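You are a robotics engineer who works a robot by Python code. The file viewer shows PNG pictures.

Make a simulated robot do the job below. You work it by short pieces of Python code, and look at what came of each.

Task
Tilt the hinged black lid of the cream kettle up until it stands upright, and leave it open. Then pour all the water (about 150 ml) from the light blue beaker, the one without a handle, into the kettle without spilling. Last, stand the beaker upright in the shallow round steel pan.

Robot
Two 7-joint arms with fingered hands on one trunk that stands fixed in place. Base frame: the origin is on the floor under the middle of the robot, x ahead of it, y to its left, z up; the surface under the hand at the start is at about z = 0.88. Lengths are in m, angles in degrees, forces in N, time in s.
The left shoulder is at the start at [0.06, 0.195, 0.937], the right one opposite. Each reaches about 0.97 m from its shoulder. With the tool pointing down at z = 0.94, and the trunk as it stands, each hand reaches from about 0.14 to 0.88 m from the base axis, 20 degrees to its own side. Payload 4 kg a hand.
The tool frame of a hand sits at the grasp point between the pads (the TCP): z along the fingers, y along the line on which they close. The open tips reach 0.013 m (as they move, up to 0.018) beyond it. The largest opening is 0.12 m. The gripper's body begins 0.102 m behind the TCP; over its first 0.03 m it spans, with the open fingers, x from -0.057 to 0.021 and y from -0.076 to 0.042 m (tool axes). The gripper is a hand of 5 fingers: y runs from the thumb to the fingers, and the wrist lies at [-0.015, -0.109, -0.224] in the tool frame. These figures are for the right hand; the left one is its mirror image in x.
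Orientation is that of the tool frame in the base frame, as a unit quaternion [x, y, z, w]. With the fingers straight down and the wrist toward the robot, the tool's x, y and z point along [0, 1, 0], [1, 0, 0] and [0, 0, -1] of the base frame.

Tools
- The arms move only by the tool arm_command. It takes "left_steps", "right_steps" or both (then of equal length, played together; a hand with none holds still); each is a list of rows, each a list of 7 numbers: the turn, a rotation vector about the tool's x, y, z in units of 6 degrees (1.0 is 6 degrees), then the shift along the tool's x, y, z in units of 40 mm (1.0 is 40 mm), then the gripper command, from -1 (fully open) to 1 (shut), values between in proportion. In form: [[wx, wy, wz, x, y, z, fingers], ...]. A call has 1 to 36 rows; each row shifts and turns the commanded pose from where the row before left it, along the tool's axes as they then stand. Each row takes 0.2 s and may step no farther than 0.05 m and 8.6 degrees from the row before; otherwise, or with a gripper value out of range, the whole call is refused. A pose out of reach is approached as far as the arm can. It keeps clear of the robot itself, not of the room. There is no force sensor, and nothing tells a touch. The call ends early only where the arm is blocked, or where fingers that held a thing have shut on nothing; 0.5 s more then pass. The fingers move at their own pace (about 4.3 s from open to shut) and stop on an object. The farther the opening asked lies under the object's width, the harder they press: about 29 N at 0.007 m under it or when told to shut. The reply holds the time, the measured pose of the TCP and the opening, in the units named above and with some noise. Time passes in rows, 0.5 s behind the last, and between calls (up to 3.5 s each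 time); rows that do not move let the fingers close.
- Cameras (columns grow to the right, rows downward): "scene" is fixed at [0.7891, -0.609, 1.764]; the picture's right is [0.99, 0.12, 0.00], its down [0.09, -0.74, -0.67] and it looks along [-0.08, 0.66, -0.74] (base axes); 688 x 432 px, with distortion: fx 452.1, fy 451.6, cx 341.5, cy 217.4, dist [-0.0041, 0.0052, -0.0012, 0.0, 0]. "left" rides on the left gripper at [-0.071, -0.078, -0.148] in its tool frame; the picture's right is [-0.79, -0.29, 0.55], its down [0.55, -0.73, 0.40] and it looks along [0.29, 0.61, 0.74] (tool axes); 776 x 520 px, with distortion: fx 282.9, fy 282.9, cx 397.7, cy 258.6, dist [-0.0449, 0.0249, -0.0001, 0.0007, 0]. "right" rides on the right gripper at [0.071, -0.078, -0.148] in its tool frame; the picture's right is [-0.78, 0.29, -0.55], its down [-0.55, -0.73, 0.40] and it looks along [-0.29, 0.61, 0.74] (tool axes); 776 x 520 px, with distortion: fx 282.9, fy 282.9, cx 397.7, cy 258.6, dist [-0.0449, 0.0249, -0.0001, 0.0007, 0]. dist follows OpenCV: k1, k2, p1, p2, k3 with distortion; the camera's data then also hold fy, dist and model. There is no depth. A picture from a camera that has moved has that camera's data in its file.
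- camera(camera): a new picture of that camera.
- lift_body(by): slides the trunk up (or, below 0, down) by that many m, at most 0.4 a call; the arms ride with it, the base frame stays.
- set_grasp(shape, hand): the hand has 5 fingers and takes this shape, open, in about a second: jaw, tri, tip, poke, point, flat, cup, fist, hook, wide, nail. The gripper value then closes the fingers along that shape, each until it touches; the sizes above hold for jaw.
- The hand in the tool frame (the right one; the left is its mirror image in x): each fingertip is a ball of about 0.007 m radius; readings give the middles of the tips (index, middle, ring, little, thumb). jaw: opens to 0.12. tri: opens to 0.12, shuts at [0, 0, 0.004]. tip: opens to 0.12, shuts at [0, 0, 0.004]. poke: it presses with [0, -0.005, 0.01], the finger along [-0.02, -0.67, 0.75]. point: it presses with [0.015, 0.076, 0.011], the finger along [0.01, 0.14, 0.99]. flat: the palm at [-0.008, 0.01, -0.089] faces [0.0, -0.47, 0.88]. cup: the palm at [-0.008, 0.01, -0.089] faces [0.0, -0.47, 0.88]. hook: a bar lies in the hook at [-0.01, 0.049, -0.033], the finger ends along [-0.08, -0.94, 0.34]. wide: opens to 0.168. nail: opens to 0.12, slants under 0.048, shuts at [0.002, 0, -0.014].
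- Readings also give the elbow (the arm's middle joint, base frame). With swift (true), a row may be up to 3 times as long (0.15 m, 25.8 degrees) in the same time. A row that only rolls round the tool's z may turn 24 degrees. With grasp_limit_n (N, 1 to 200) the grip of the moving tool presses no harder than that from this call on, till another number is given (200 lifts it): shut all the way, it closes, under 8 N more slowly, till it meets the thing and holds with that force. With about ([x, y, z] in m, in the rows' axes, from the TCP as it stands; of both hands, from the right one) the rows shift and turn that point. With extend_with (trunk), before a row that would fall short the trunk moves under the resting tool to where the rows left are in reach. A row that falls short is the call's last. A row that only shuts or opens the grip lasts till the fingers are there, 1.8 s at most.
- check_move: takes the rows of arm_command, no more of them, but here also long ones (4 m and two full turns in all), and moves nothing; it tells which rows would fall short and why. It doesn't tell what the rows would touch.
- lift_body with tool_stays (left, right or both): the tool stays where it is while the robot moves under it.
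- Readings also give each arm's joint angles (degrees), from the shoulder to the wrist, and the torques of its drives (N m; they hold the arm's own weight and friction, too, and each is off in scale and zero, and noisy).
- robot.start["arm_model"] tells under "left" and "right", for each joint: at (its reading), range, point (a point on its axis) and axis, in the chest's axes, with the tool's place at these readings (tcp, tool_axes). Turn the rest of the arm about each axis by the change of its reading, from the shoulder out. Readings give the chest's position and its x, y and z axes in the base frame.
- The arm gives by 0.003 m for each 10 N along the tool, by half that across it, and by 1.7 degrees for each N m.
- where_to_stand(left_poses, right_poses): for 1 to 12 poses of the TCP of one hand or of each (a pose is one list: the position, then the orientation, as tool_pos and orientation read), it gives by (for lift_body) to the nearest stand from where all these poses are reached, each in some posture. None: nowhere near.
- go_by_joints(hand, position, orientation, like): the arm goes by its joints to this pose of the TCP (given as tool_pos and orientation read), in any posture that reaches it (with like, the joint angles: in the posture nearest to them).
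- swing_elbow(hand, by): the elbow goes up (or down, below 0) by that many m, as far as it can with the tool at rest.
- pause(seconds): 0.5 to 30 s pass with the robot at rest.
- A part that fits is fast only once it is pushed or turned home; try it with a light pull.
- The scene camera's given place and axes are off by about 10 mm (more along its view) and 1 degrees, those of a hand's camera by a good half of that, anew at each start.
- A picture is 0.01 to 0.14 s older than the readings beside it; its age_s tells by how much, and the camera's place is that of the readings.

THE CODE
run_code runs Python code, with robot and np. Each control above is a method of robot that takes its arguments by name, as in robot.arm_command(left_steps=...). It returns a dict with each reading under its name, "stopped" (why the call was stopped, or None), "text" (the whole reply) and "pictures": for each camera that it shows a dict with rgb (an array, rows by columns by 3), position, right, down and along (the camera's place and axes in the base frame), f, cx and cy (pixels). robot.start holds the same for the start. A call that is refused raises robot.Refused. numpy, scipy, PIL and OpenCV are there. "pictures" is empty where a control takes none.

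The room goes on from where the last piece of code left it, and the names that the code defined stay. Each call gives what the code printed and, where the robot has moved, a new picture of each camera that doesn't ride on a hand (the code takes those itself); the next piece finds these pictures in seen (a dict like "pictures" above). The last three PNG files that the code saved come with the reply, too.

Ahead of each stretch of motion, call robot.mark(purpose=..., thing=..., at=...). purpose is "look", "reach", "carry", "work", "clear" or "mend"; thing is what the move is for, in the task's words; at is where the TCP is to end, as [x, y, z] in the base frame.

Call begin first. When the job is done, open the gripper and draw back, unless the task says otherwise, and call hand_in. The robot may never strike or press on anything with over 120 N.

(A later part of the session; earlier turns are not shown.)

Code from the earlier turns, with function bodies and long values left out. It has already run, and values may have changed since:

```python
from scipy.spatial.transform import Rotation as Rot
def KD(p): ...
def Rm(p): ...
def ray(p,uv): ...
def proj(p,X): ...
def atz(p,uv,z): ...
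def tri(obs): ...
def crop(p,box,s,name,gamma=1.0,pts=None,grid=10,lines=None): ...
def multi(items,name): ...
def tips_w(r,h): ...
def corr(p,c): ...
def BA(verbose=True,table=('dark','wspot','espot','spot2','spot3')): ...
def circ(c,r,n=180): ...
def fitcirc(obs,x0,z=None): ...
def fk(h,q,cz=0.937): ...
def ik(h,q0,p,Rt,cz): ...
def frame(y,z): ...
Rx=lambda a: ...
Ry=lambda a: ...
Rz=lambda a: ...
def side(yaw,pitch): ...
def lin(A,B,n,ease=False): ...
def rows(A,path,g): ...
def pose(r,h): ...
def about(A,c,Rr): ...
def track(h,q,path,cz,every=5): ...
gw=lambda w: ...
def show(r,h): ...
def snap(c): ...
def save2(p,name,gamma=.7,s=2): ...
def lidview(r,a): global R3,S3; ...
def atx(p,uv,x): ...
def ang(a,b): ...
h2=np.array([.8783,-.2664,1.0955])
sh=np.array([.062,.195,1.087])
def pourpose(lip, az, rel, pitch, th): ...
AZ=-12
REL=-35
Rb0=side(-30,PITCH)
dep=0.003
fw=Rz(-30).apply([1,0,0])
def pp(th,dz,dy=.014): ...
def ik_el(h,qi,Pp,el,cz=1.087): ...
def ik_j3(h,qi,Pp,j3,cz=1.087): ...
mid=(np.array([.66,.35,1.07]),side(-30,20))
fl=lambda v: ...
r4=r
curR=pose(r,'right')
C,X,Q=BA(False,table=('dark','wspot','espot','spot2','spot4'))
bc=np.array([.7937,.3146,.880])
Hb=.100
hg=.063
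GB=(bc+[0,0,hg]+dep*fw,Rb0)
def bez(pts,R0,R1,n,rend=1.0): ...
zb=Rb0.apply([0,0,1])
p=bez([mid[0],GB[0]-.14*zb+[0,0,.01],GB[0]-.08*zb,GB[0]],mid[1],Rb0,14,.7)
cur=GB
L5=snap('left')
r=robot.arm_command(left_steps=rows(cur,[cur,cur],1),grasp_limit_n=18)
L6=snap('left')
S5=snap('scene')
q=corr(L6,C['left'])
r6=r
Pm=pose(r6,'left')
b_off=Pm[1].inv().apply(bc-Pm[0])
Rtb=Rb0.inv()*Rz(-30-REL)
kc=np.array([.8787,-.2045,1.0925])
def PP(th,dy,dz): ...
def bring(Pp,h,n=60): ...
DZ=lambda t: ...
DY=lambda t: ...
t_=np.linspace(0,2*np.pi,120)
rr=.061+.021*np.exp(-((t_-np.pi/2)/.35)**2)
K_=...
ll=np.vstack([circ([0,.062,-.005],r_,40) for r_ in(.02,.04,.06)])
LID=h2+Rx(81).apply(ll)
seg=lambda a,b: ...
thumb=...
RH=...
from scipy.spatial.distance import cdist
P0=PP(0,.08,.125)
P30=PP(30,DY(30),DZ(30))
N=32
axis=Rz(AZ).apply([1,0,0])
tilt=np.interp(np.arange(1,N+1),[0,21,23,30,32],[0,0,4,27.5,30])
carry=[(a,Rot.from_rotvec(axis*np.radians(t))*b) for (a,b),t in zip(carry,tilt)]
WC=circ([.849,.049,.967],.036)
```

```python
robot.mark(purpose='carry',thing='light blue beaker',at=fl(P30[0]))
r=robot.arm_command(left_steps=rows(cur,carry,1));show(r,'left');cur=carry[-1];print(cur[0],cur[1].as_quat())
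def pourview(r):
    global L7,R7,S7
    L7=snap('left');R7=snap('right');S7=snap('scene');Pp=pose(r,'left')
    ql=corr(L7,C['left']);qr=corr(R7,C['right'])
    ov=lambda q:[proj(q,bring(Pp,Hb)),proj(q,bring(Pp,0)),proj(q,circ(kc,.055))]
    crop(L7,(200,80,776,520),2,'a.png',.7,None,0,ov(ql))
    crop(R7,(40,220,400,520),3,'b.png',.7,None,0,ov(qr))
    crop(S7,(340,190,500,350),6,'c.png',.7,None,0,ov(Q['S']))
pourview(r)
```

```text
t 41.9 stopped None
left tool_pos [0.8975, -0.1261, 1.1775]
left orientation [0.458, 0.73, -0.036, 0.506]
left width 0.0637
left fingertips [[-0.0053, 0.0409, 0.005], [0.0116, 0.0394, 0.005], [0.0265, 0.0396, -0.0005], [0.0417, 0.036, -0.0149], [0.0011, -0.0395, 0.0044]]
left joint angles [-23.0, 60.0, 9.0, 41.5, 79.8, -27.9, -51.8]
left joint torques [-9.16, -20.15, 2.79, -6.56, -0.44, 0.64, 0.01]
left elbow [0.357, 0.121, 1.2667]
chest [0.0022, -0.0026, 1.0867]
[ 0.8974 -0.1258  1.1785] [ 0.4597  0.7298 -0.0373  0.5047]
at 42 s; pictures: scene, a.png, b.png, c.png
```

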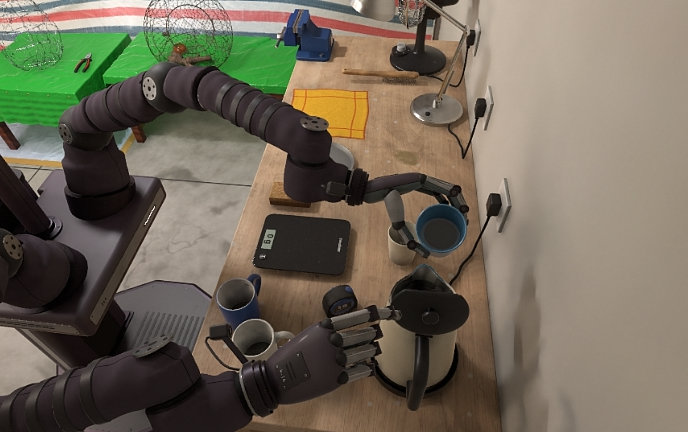

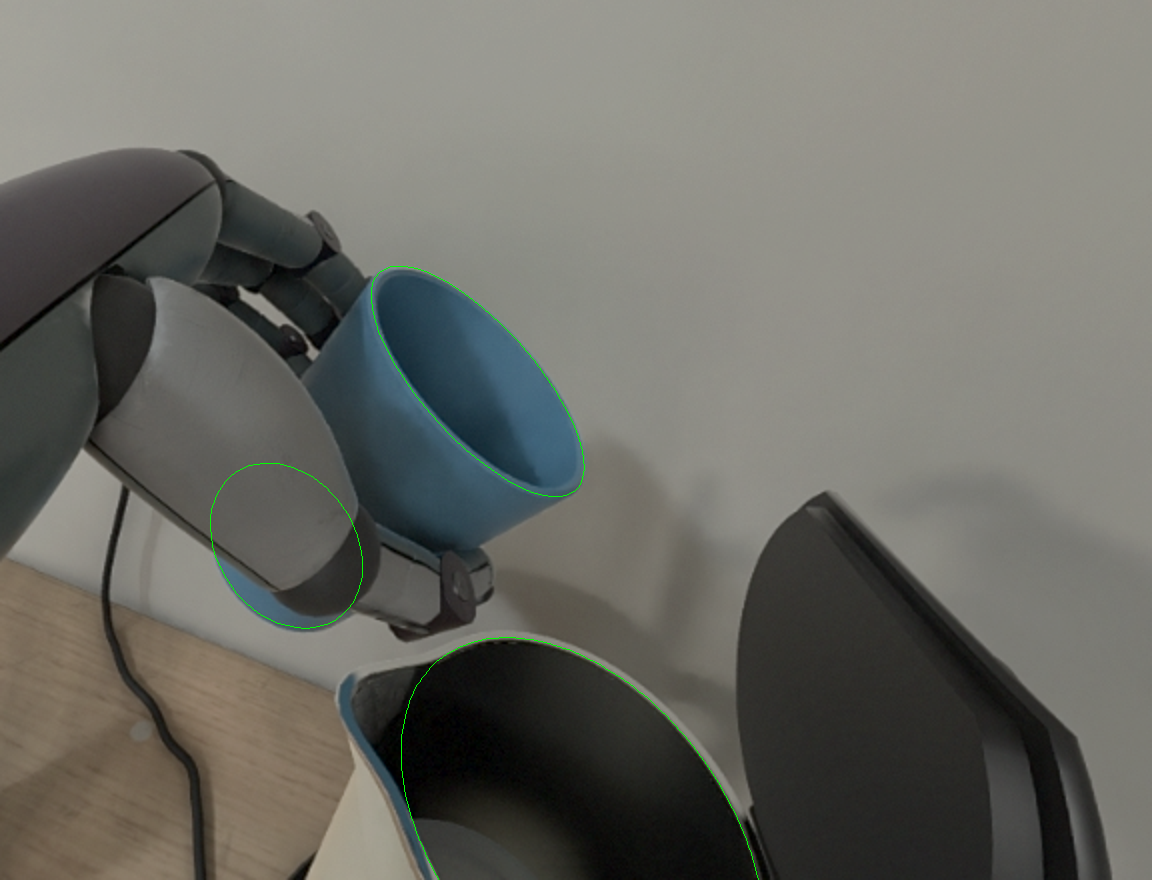

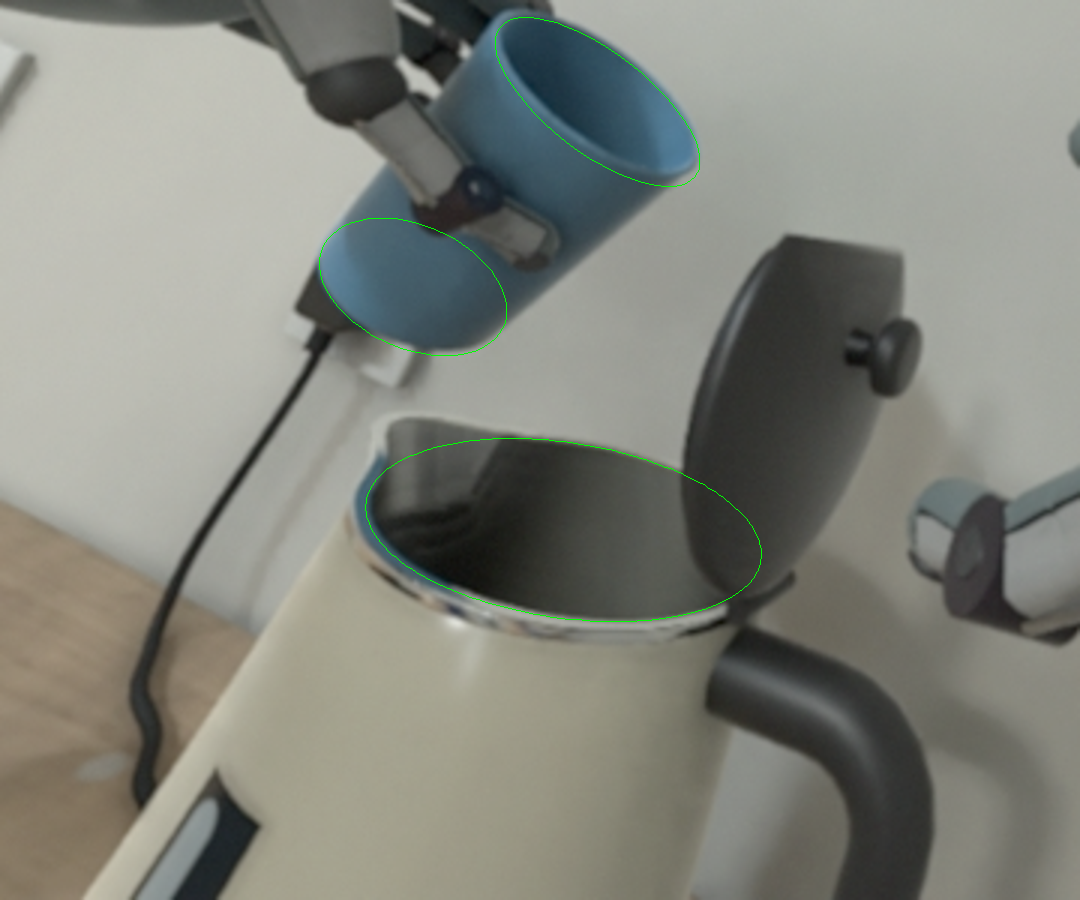

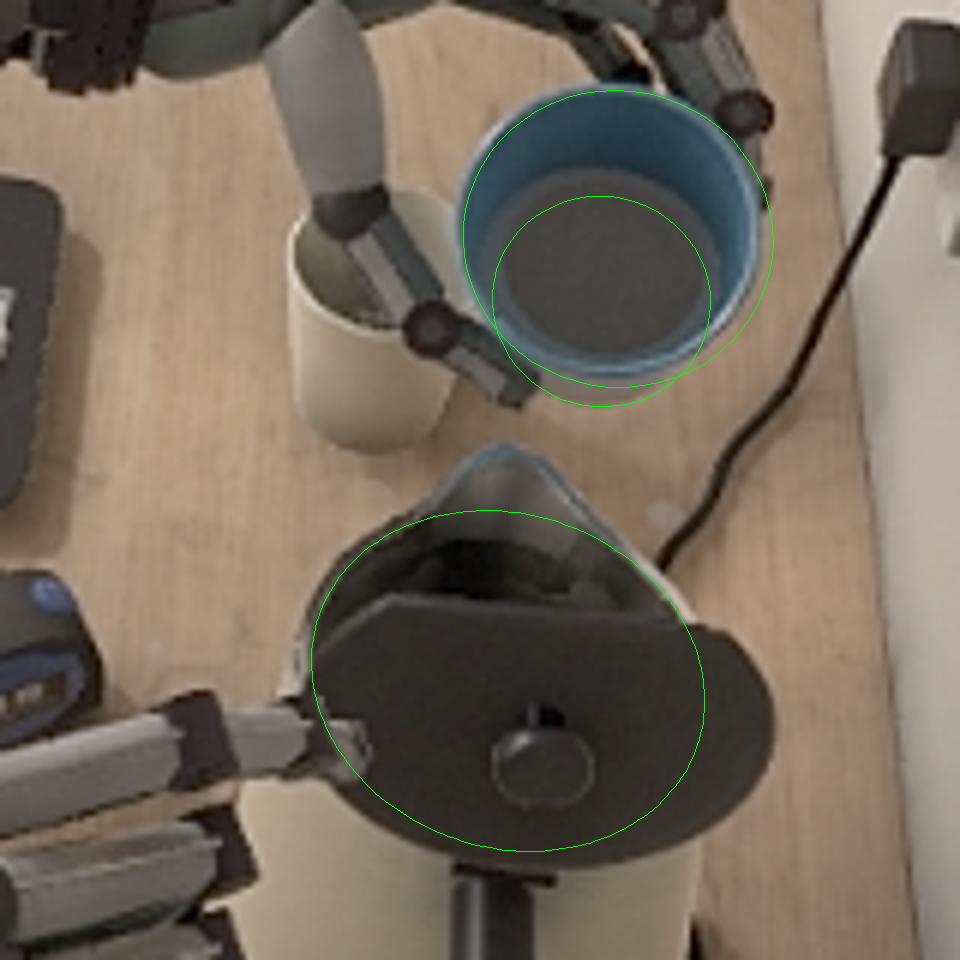

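```python
PT=lambda t:PP(t,DY(t),DZ(t))
robot.mark(purpose='work',thing='water from the light blue beaker into the kettle',at=fl(PT(115)[0]))
ths=[32,35,38,41,44,47,49]+list(np.arange(50.5,70.1,1.5))
p=[PT(t) for t in ths]
r=robot.arm_command(left_steps=rows(cur,p,1));pourview(r);show(r,'left');cur=p[-1];print(cur[0],ths[-1])
```

```text
t 46.6 stopped None
left tool_pos [0.8923, -0.1431, 1.1499]
left orientation [0.604, 0.663, 0.24, 0.371]
left width 0.0639
left fingertips [[-0.0053, 0.0409, 0.005], [0.0116, 0.0388, 0.005], [0.0267, 0.0391, -0.0002], [0.0417, 0.036, -0.0149], [-0.0011, -0.0395, 0.0038]]
left joint angles [-30.9, 65.4, 0.7, 39.0, 69.3, -33.6, -73.9]
left joint torques [-8.59, -19.45, 1.45, -7.17, -0.79, -0.03, 0.0]
left elbow [0.3467, 0.0676, 1.251]
chest [0.0021, -0.0028, 1.0867]
[ 0.8939 -0.1423  1.1494] 70.0
at 47 s; pictures: scene, a.png, b.png, c.png
```

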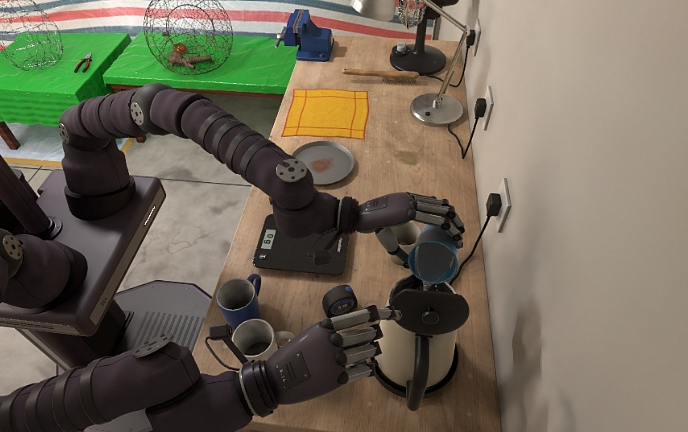

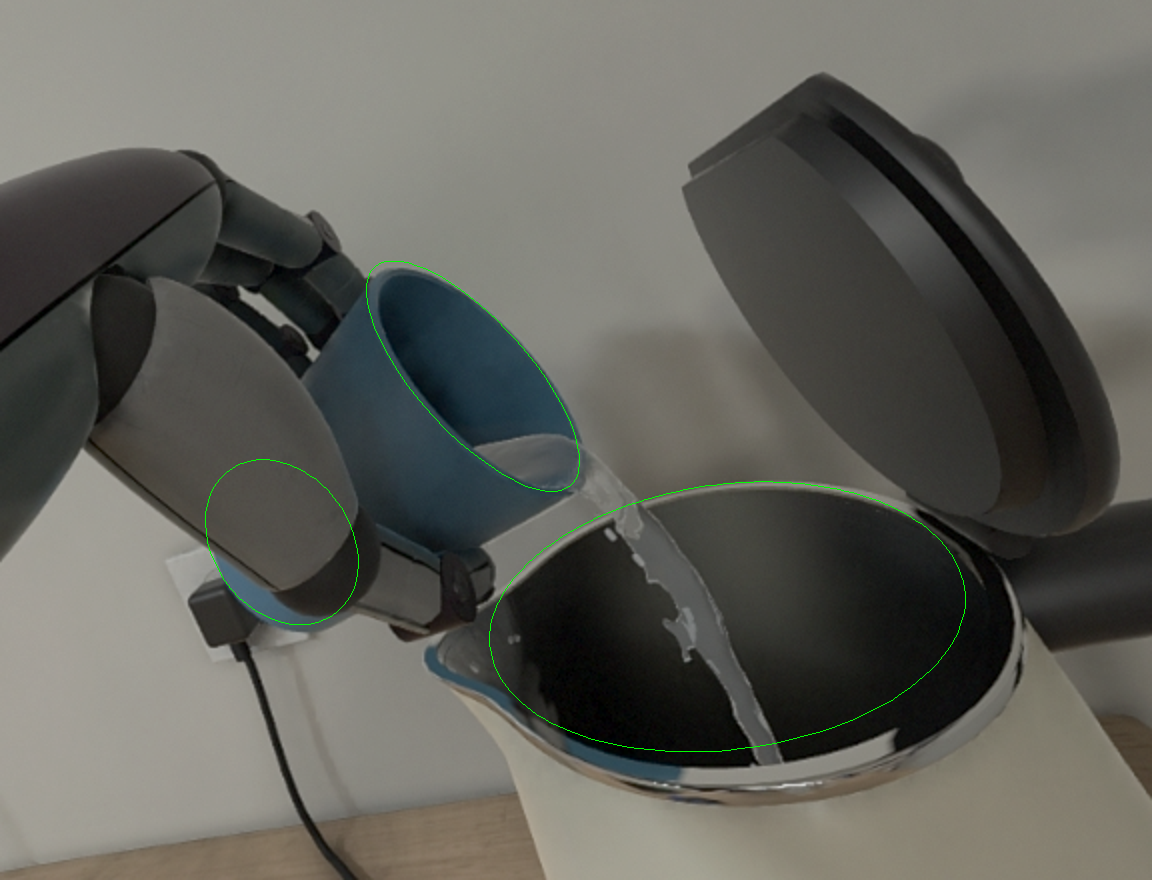

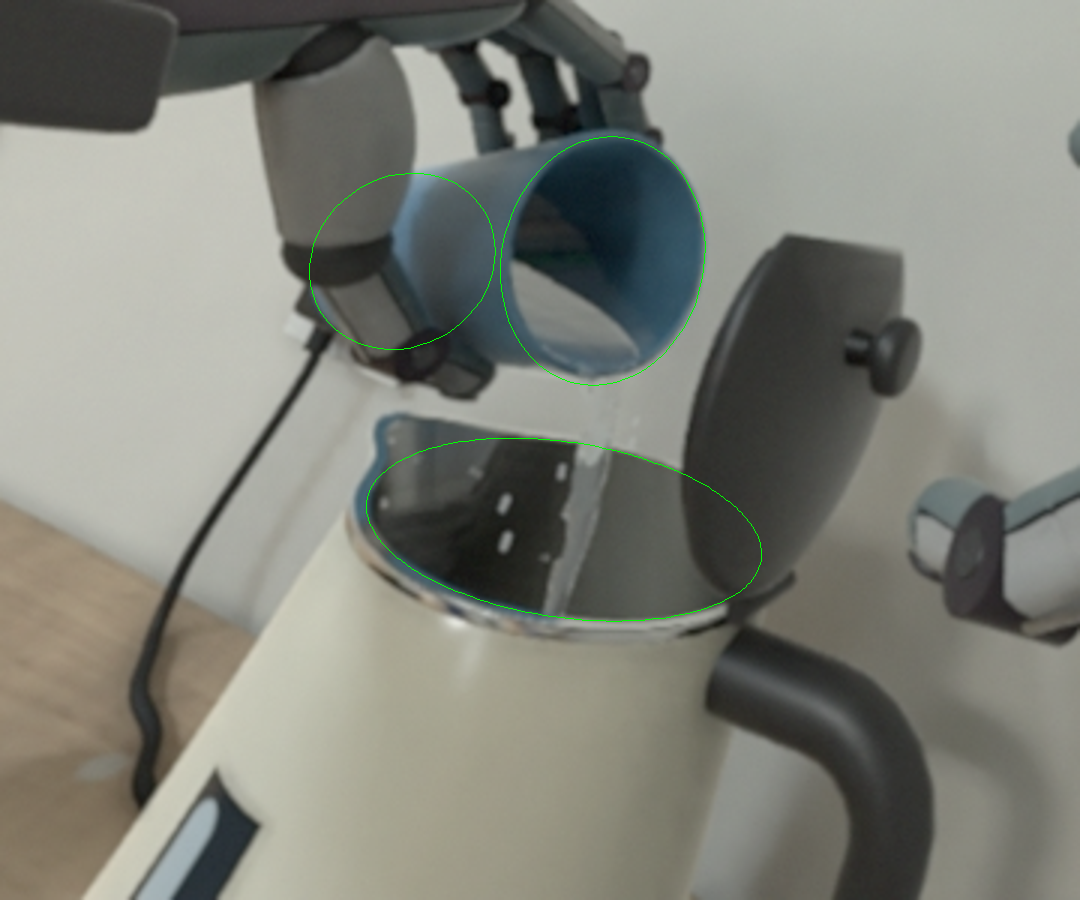

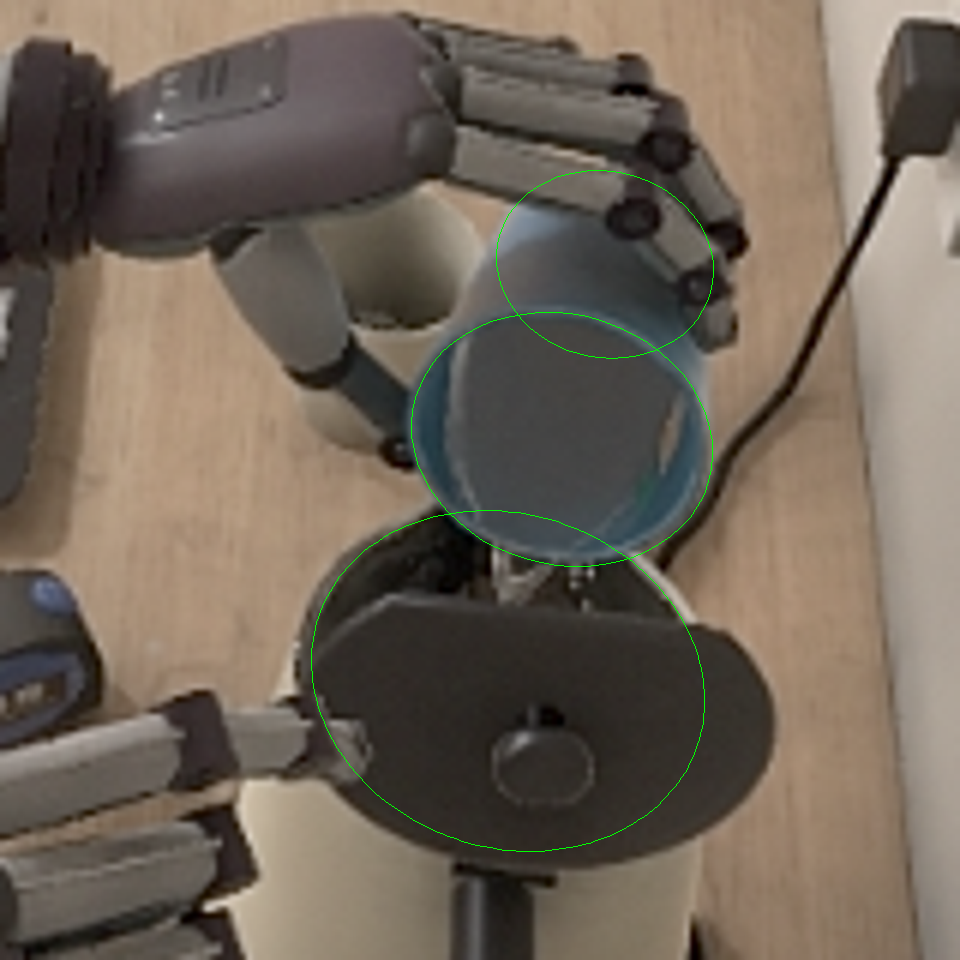

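```python
L8=snap('left');ql=corr(L8,C['left'])
for uv,x in(((541,173.5),.912),((587.5,149),.846),((700,325),.86)):
    a=atx(ql,uv,x);print(a,Rx(-81).apply(a-h2))
ll=np.vstack([circ([0,.062,-.018],r_,60) for r_ in(.02,.04,.052)]);ll[:,1]=np.minimum(ll[:,1],.1);LID=h2+Rx(81).apply(ll)
crop(L8,(200,80,776,520),2,'a.png',.7,None,0,[proj(ql,LID[-60:])])
for th in(90,100,105,110,115):
    Pp=PT(th);print(th,cdist(bring(Pp,Hb),LID).min())
```

```text
[ 0.912  -0.2476  1.1889] [ 0.0337  0.0952 -0.004 ]
[ 0.846  -0.2483  1.1884] [-0.0323  0.0946 -0.0033]
[ 0.86   -0.2676  1.1055] [-0.0183  0.0097  0.0028]
90 0.039256374444742406
100 0.027833982427462853
105 0.0218861929965738
110 0.01643933340422324
115 0.012091130645878478
at 51 s; pictures: a.png
```

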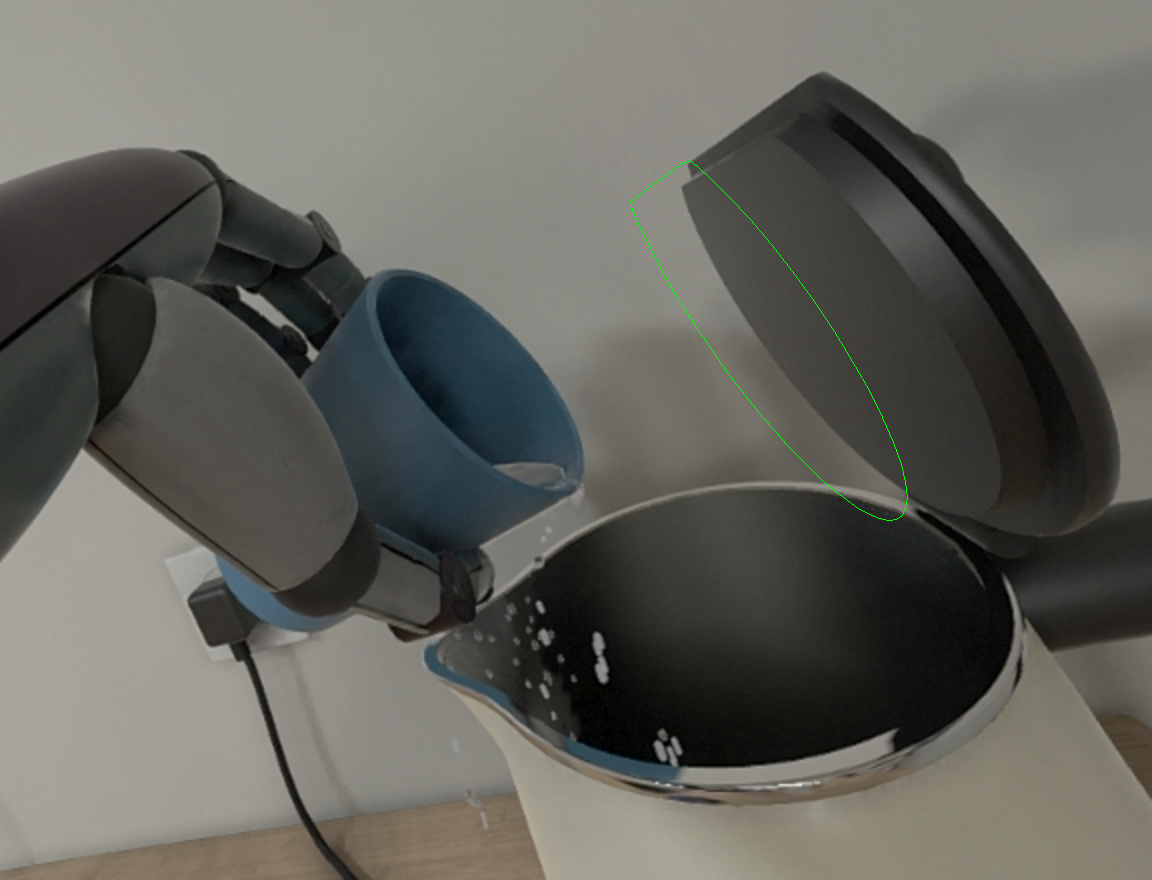

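```python
ths=[74,79,84,89,94,99,103,107,110,112]+[112]*6
DY2=lambda t:np.interp(t,[70,74,79,90,100,112],[.016,.008,.004,.004,.008,.016])
p=[PP(t,DY2(t),DZ(t)) for t in ths]
r=robot.arm_command(left_steps=rows(cur,p,1));pourview(r);show(r,'left');cur=p[-1];print(cur[0],ths[-1])
```

```text
t 56.3 stopped None
left tool_pos [0.8871, -0.1686, 1.1599]
left orientation [0.676, 0.507, 0.502, 0.185]
left width 0.0637
left fingertips [[-0.0053, 0.0409, 0.005], [0.0116, 0.0388, 0.005], [0.0267, 0.0397, -0.0004], [0.0417, 0.036, -0.0149], [0.0, -0.0397, 0.0049]]
left joint angles [-37.1, 72.3, -5.3, 32.2, 63.0, -35.4, -105.1]
left joint torques [-8.76, -20.1, 0.09, -6.5, -0.9, -0.37, 0.02]
left elbow [0.341, 0.026, 1.2245]
chest [0.002, -0.003, 1.0867]
[ 0.8882 -0.1687  1.1609] 112
at 56 s; pictures: scene, a.png, b.png, c.png
```

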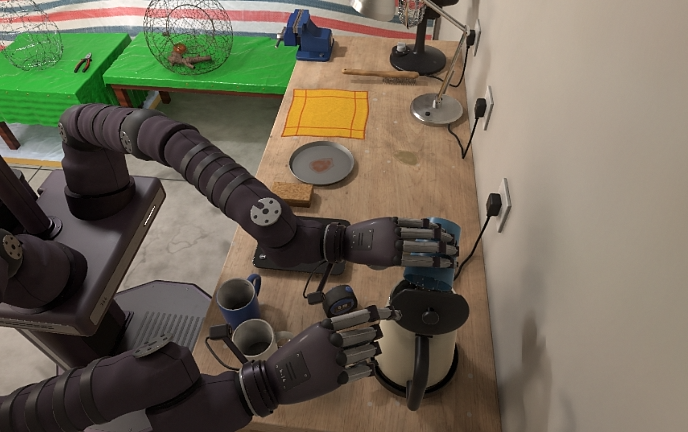

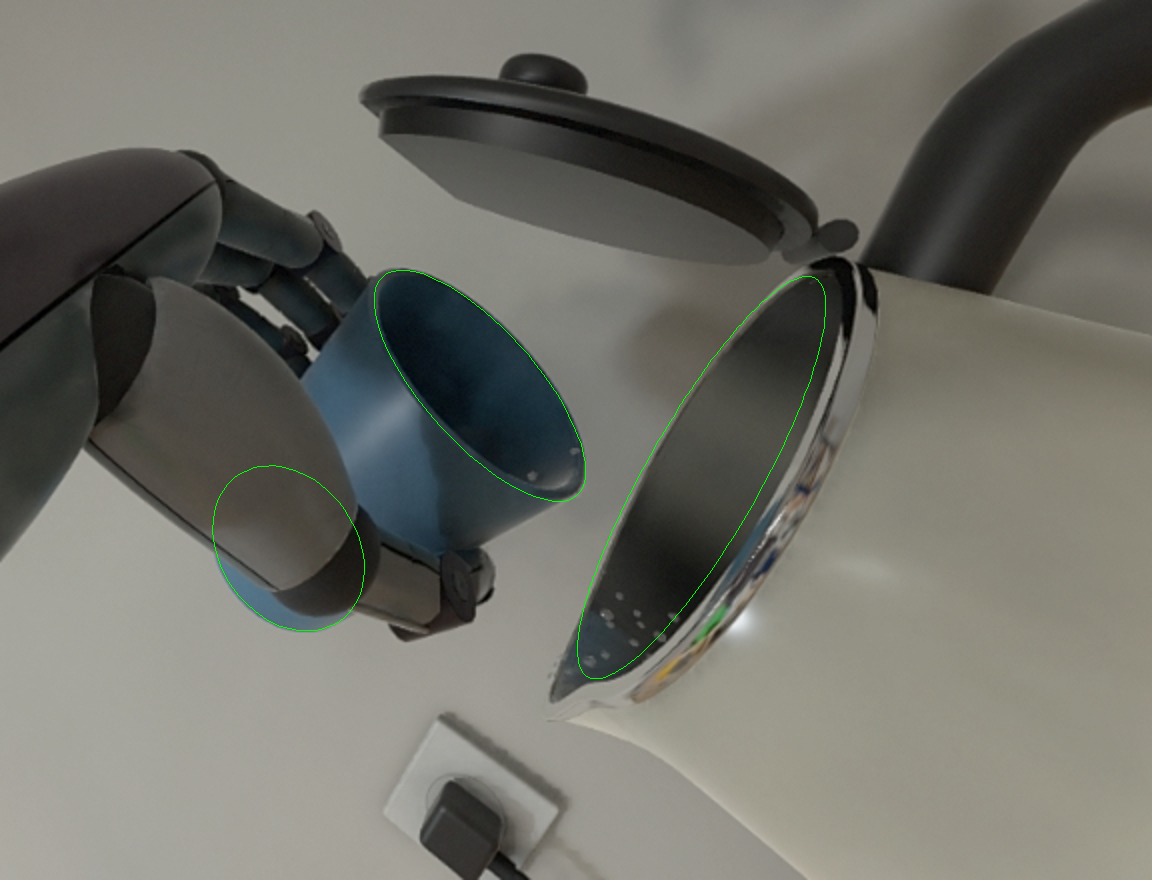

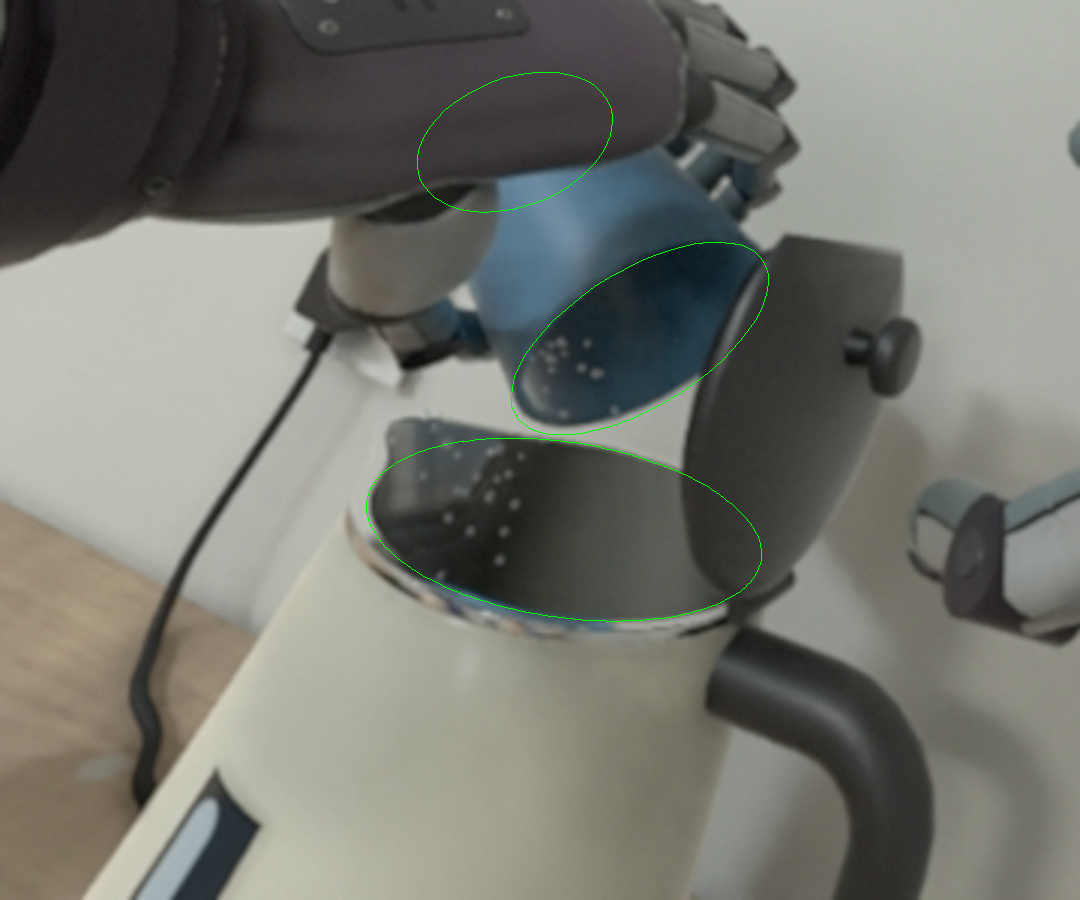

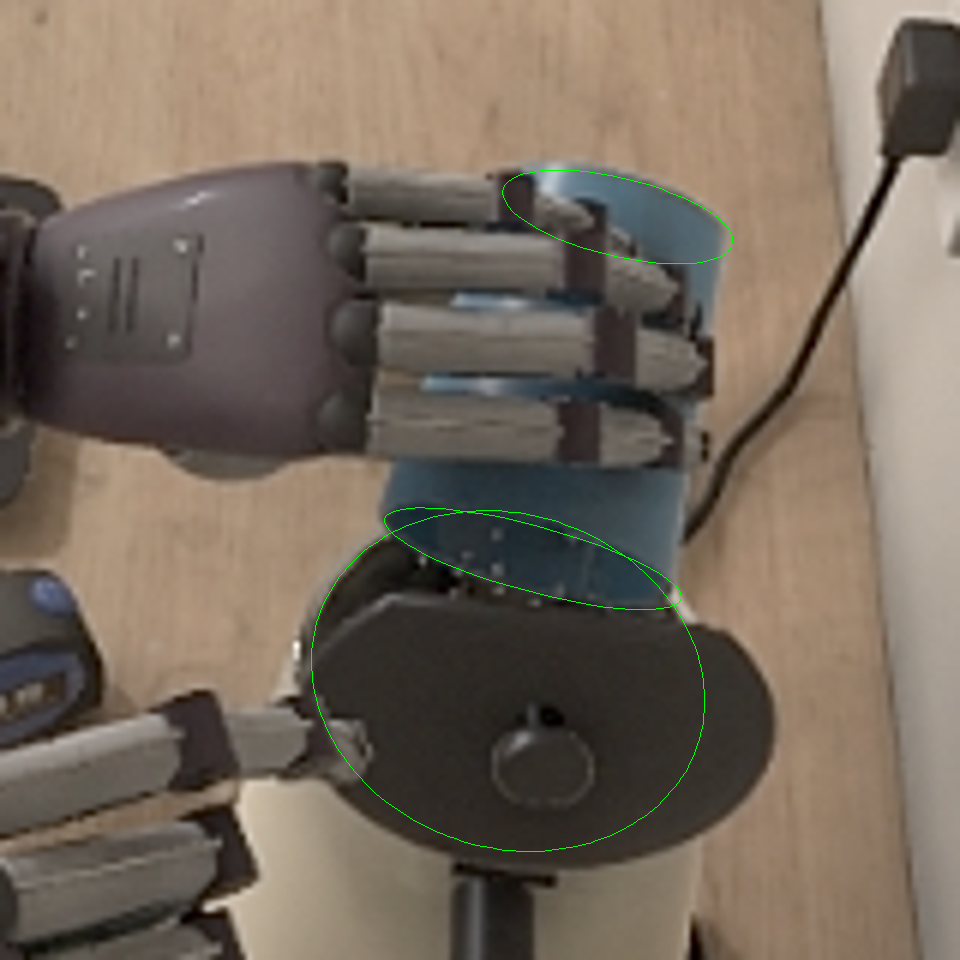

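```python
pc=np.array([.6125,.3505,.8825])
GP=(pc-Rb0.apply(b_off),Rb0);hov=(GP[0]+[0,0,.015],Rb0)
p1=[PP(t,float(np.interp(t,[44,68,112],[.05,.02,.016])),DZ(t)+float(np.interp(t,[44,100,112],[.012,.004,0]))) for t in(108,100,92,84,76,68,60,52,44)]
A=p1[-1]
from scipy.special import comb
ctrl=[A[0],np.array([.88,.06,1.25]),hov[0]+[0,0,.19],hov[0]]
ts=np.linspace(0,1,400);cv=sum(comb(3,i)*(ts**i*(1-ts)**(3-i))[:,None]*ctrl[i] for i in range(4));Ls=np.r_[0,np.cumsum(np.linalg.norm(np.diff(cv,axis=0),axis=1))]
v=np.interp(np.arange(25),[0,4,15,24],[.5,1,1,.1]);s=np.cumsum(v)/v.sum()
Rup=PP(0,0,0)[1];rv=(Rup.inv()*Rb0).as_rotvec();tl_=np.interp(np.arange(25),[-1,3,7],[44,13,0])
p2=[(np.array([np.interp(si*Ls[-1],Ls,cv[:,j]) for j in range(3)]),Rot.from_rotvec(axis*np.radians(t))*Rup*Rot.from_rotvec(rv*si)) for si,t in zip(s,tl_)]
p=p1+p2;rw=rows(cur,p,1);a=np.array(rw)
cl=min(cdist(np.vstack([bring(Pp,h) for h in np.linspace(0,Hb,11)]),np.vstack([K_,WC])).min() for Pp in p)
print(np.linalg.norm(a[:,:3],axis=1).max()*6,np.linalg.norm(a[:,3:6],axis=1).max()*.04,cl)
ck=robot.check_move(left_steps=rows(cur,p+[GP],1))['text'];print(ck)
if ck.startswith('every') and cl>.012:
    robot.mark(purpose='carry',thing='light blue beaker to the shallow round steel pan',at=fl(GP[0]))
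    r=robot.arm_command(left_steps=rw);show(r,'left');cur=p[-1];print(cur[0])
    L7=snap('left');S7=snap('scene');R7=snap('right');Pp=pose(r,'left');ql=corr(L7,C['left'])
    ov=lambda q:[proj(q,bring(Pp,Hb)),proj(q,bring(Pp,0)),proj(q,circ(pc+[0,0,.01],.0944))]
    crop(L7,(100,80,776,520),2,'a.png',.7,None,0,ov(ql))
    multi([(S7,(250,100,400,220),5,.7,None,0,ov(Q['S'])),(S7,(350,200,480,330),6,.7,None,0)],'b.png')
    crop(R7,(0,300,330,520),4,'c.png',.8,None,0)
```

```text
8.00000000000003 0.03382025413455279 0.026642281464694686
every row is in reach
left fingertips at the last pose, as now bent (base frame): [[0.639, 0.379, 0.949], [0.635, 0.38, 0.933], [0.628, 0.385, 0.919], [0.61, 0.391, 0.908], [0.597, 0.311, 0.944]]
t 64.3 stopped None
left tool_pos [0.614, 0.3469, 0.9605]
left orientation [0.206, 0.76, -0.16, 0.595]
left width 0.0637
left fingertips [[-0.0053, 0.0409, 0.005], [0.0116, 0.0388, 0.005], [0.0267, 0.0397, -0.0004], [0.0417, 0.036, -0.0149], [-0.0014, -0.0405, 0.004]]
left joint angles [35.9, 26.8, 15.6, 134.4, -11.3, -61.8, 58.4]
left joint torques [-5.49, -11.89, 3.77, -2.6, -0.59, -1.5, -0.1]
left elbow [0.2188, 0.3948, 1.3308]
chest [0.0023, -0.001, 1.0878]
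[0.6147 0.3477 0.9599]
at 64 s; pictures: scene, a.png, b.png, c.png
```

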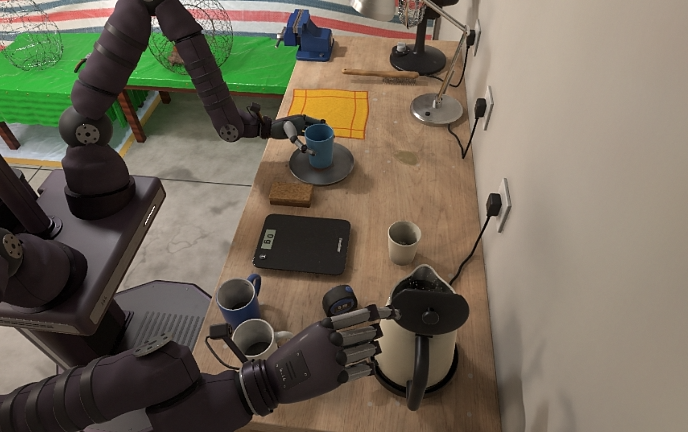

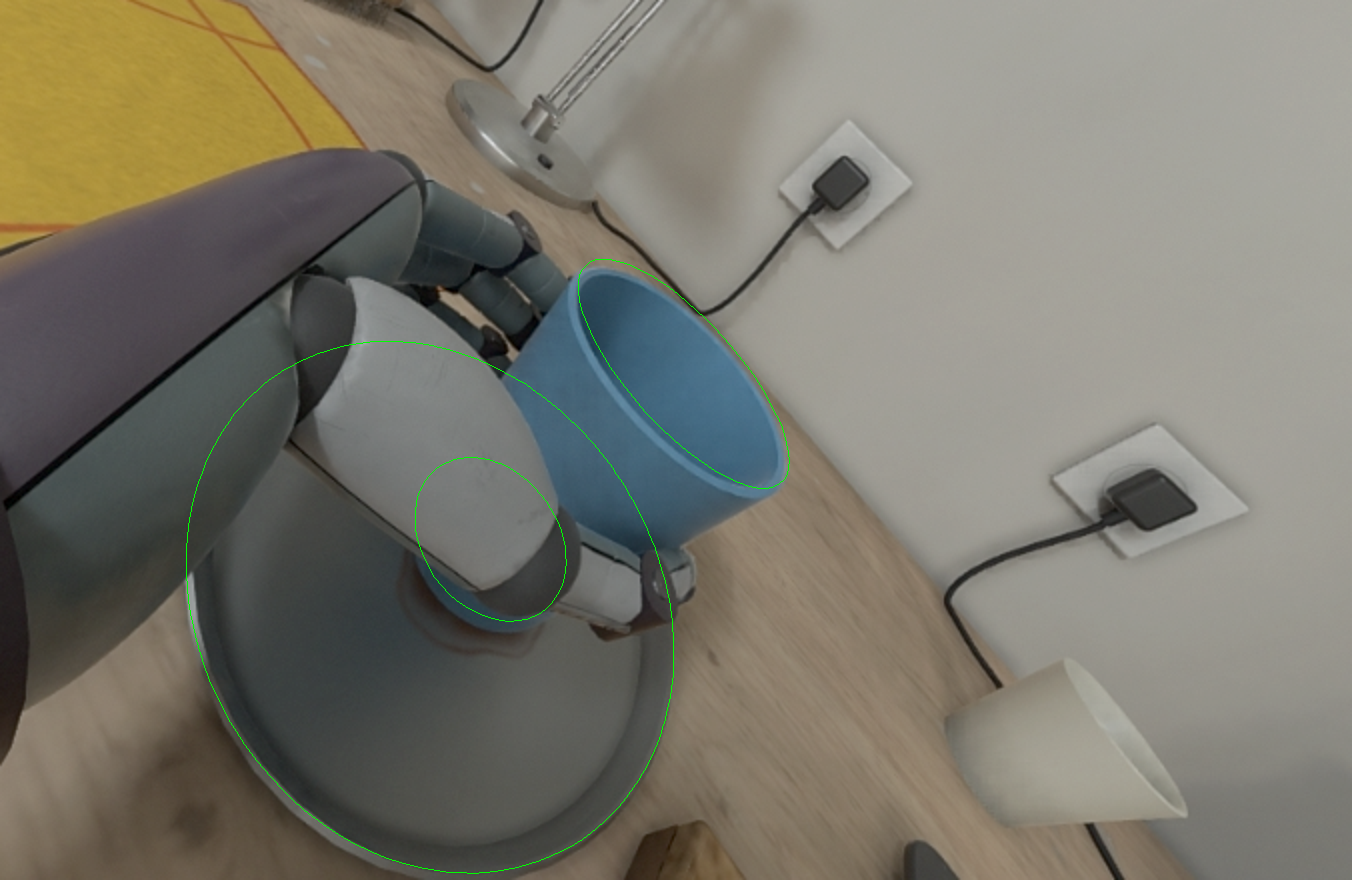

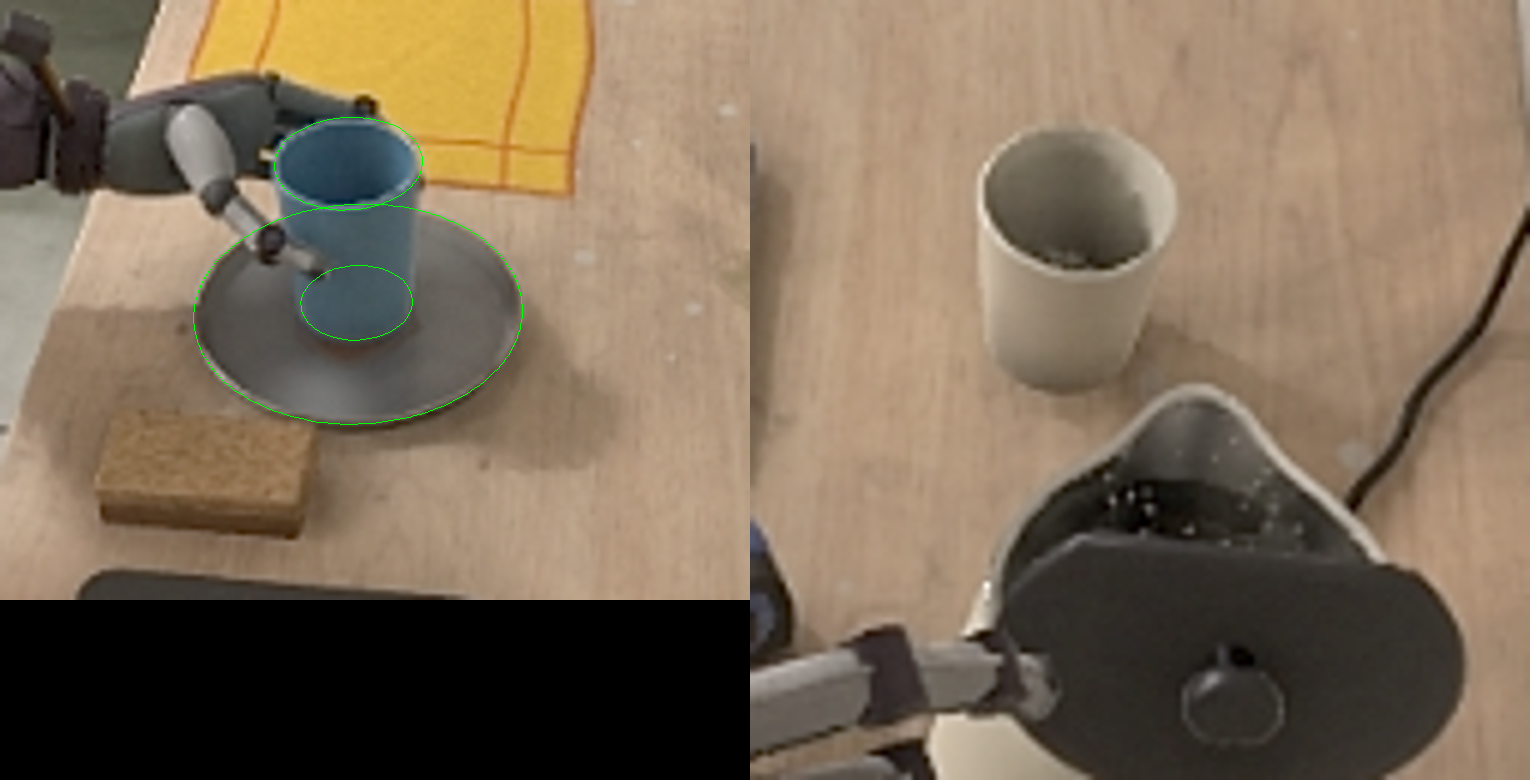

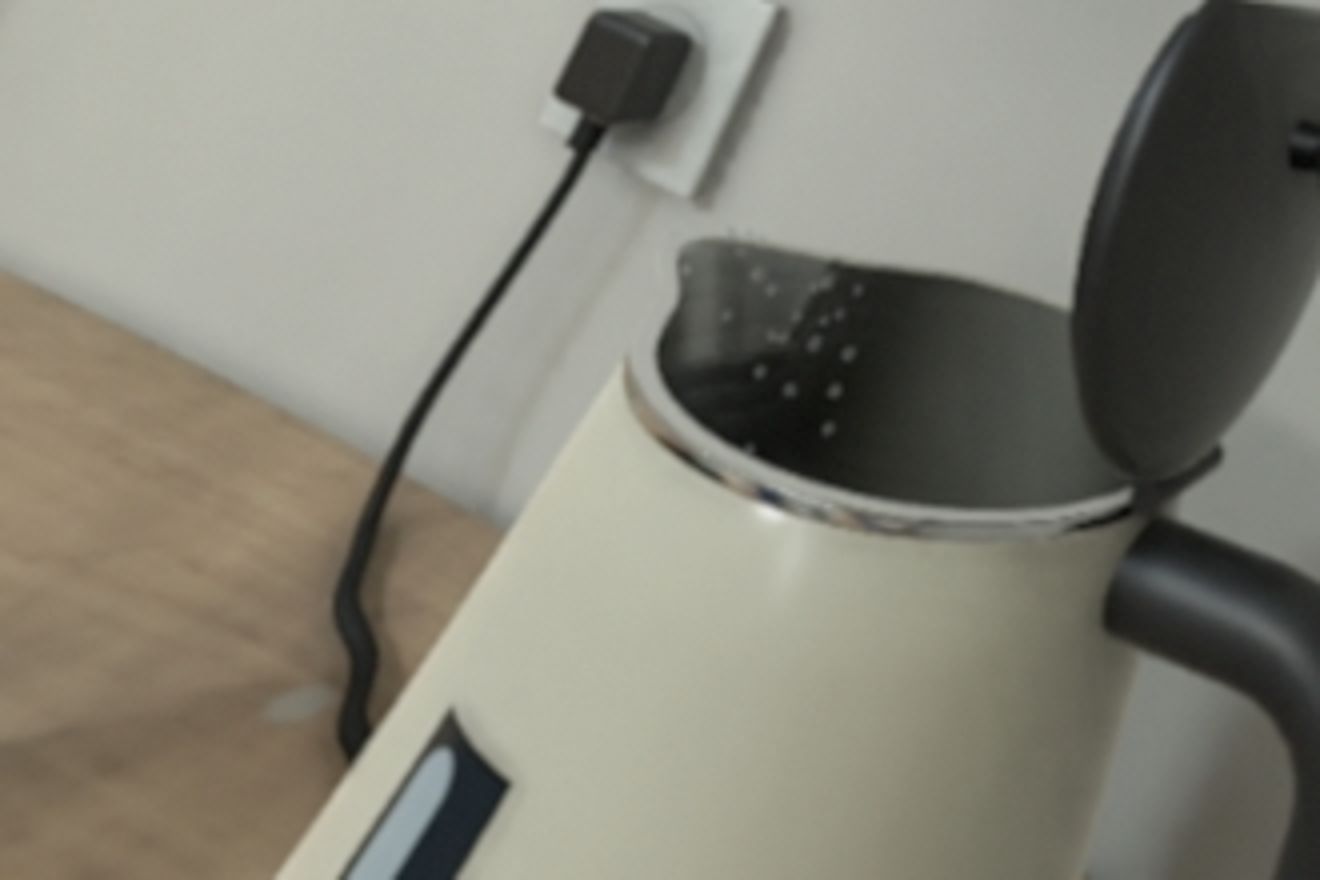

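```python
Lx=snap('left');print(Lx['position'],L7['position'],L6['position']+(cur[0]-GB[0]))
p=[(GP[0]+[0,0,dz],Rb0) for dz in(.011,.007,.004,.002,.0005,-.001)]
r=robot.arm_command(left_steps=rows(cur,p,1));show(r,'left');cur=p[-1];print(cur[0])
L8=snap('left');S8=snap('scene');ql=corr(L8,C['left'])
multi([(L7,(250,190,520,440),3,.55,None,0),(L8,(250,190,520,440),3,.55,None,0,[proj(ql,circ(pc,.032))[::3]])],'a.png')
crop(S8,(270,110,370,200),9,'b.png',.6,None,0)
```

```text
[0.4647 0.3427 1.0624] [0.4647 0.3427 1.0624] [0.4673 0.3412 1.0636]
t 65.7 stopped None
left tool_pos [0.6134, 0.3462, 0.9462]
left orientation [0.207, 0.76, -0.158, 0.596]
left width 0.0637
left fingertips [[-0.0053, 0.0409, 0.005], [0.0116, 0.0388, 0.005], [0.0267, 0.0397, -0.0004], [0.0417, 0.036, -0.0149], [-0.0014, -0.0405, 0.004]]
left joint angles [36.3, 29.5, 15.2, 133.7, -12.2, -63.8, 57.7]
left joint torques [-4.58, -10.57, 2.53, -1.5, -0.33, -0.48, -0.26]
left elbow [0.23, 0.4024, 1.3196]
chest [0.002, -0.0011, 1.0879]
[0.6147 0.3477 0.9439]
at 66 s; pictures: scene, a.png, b.png
```

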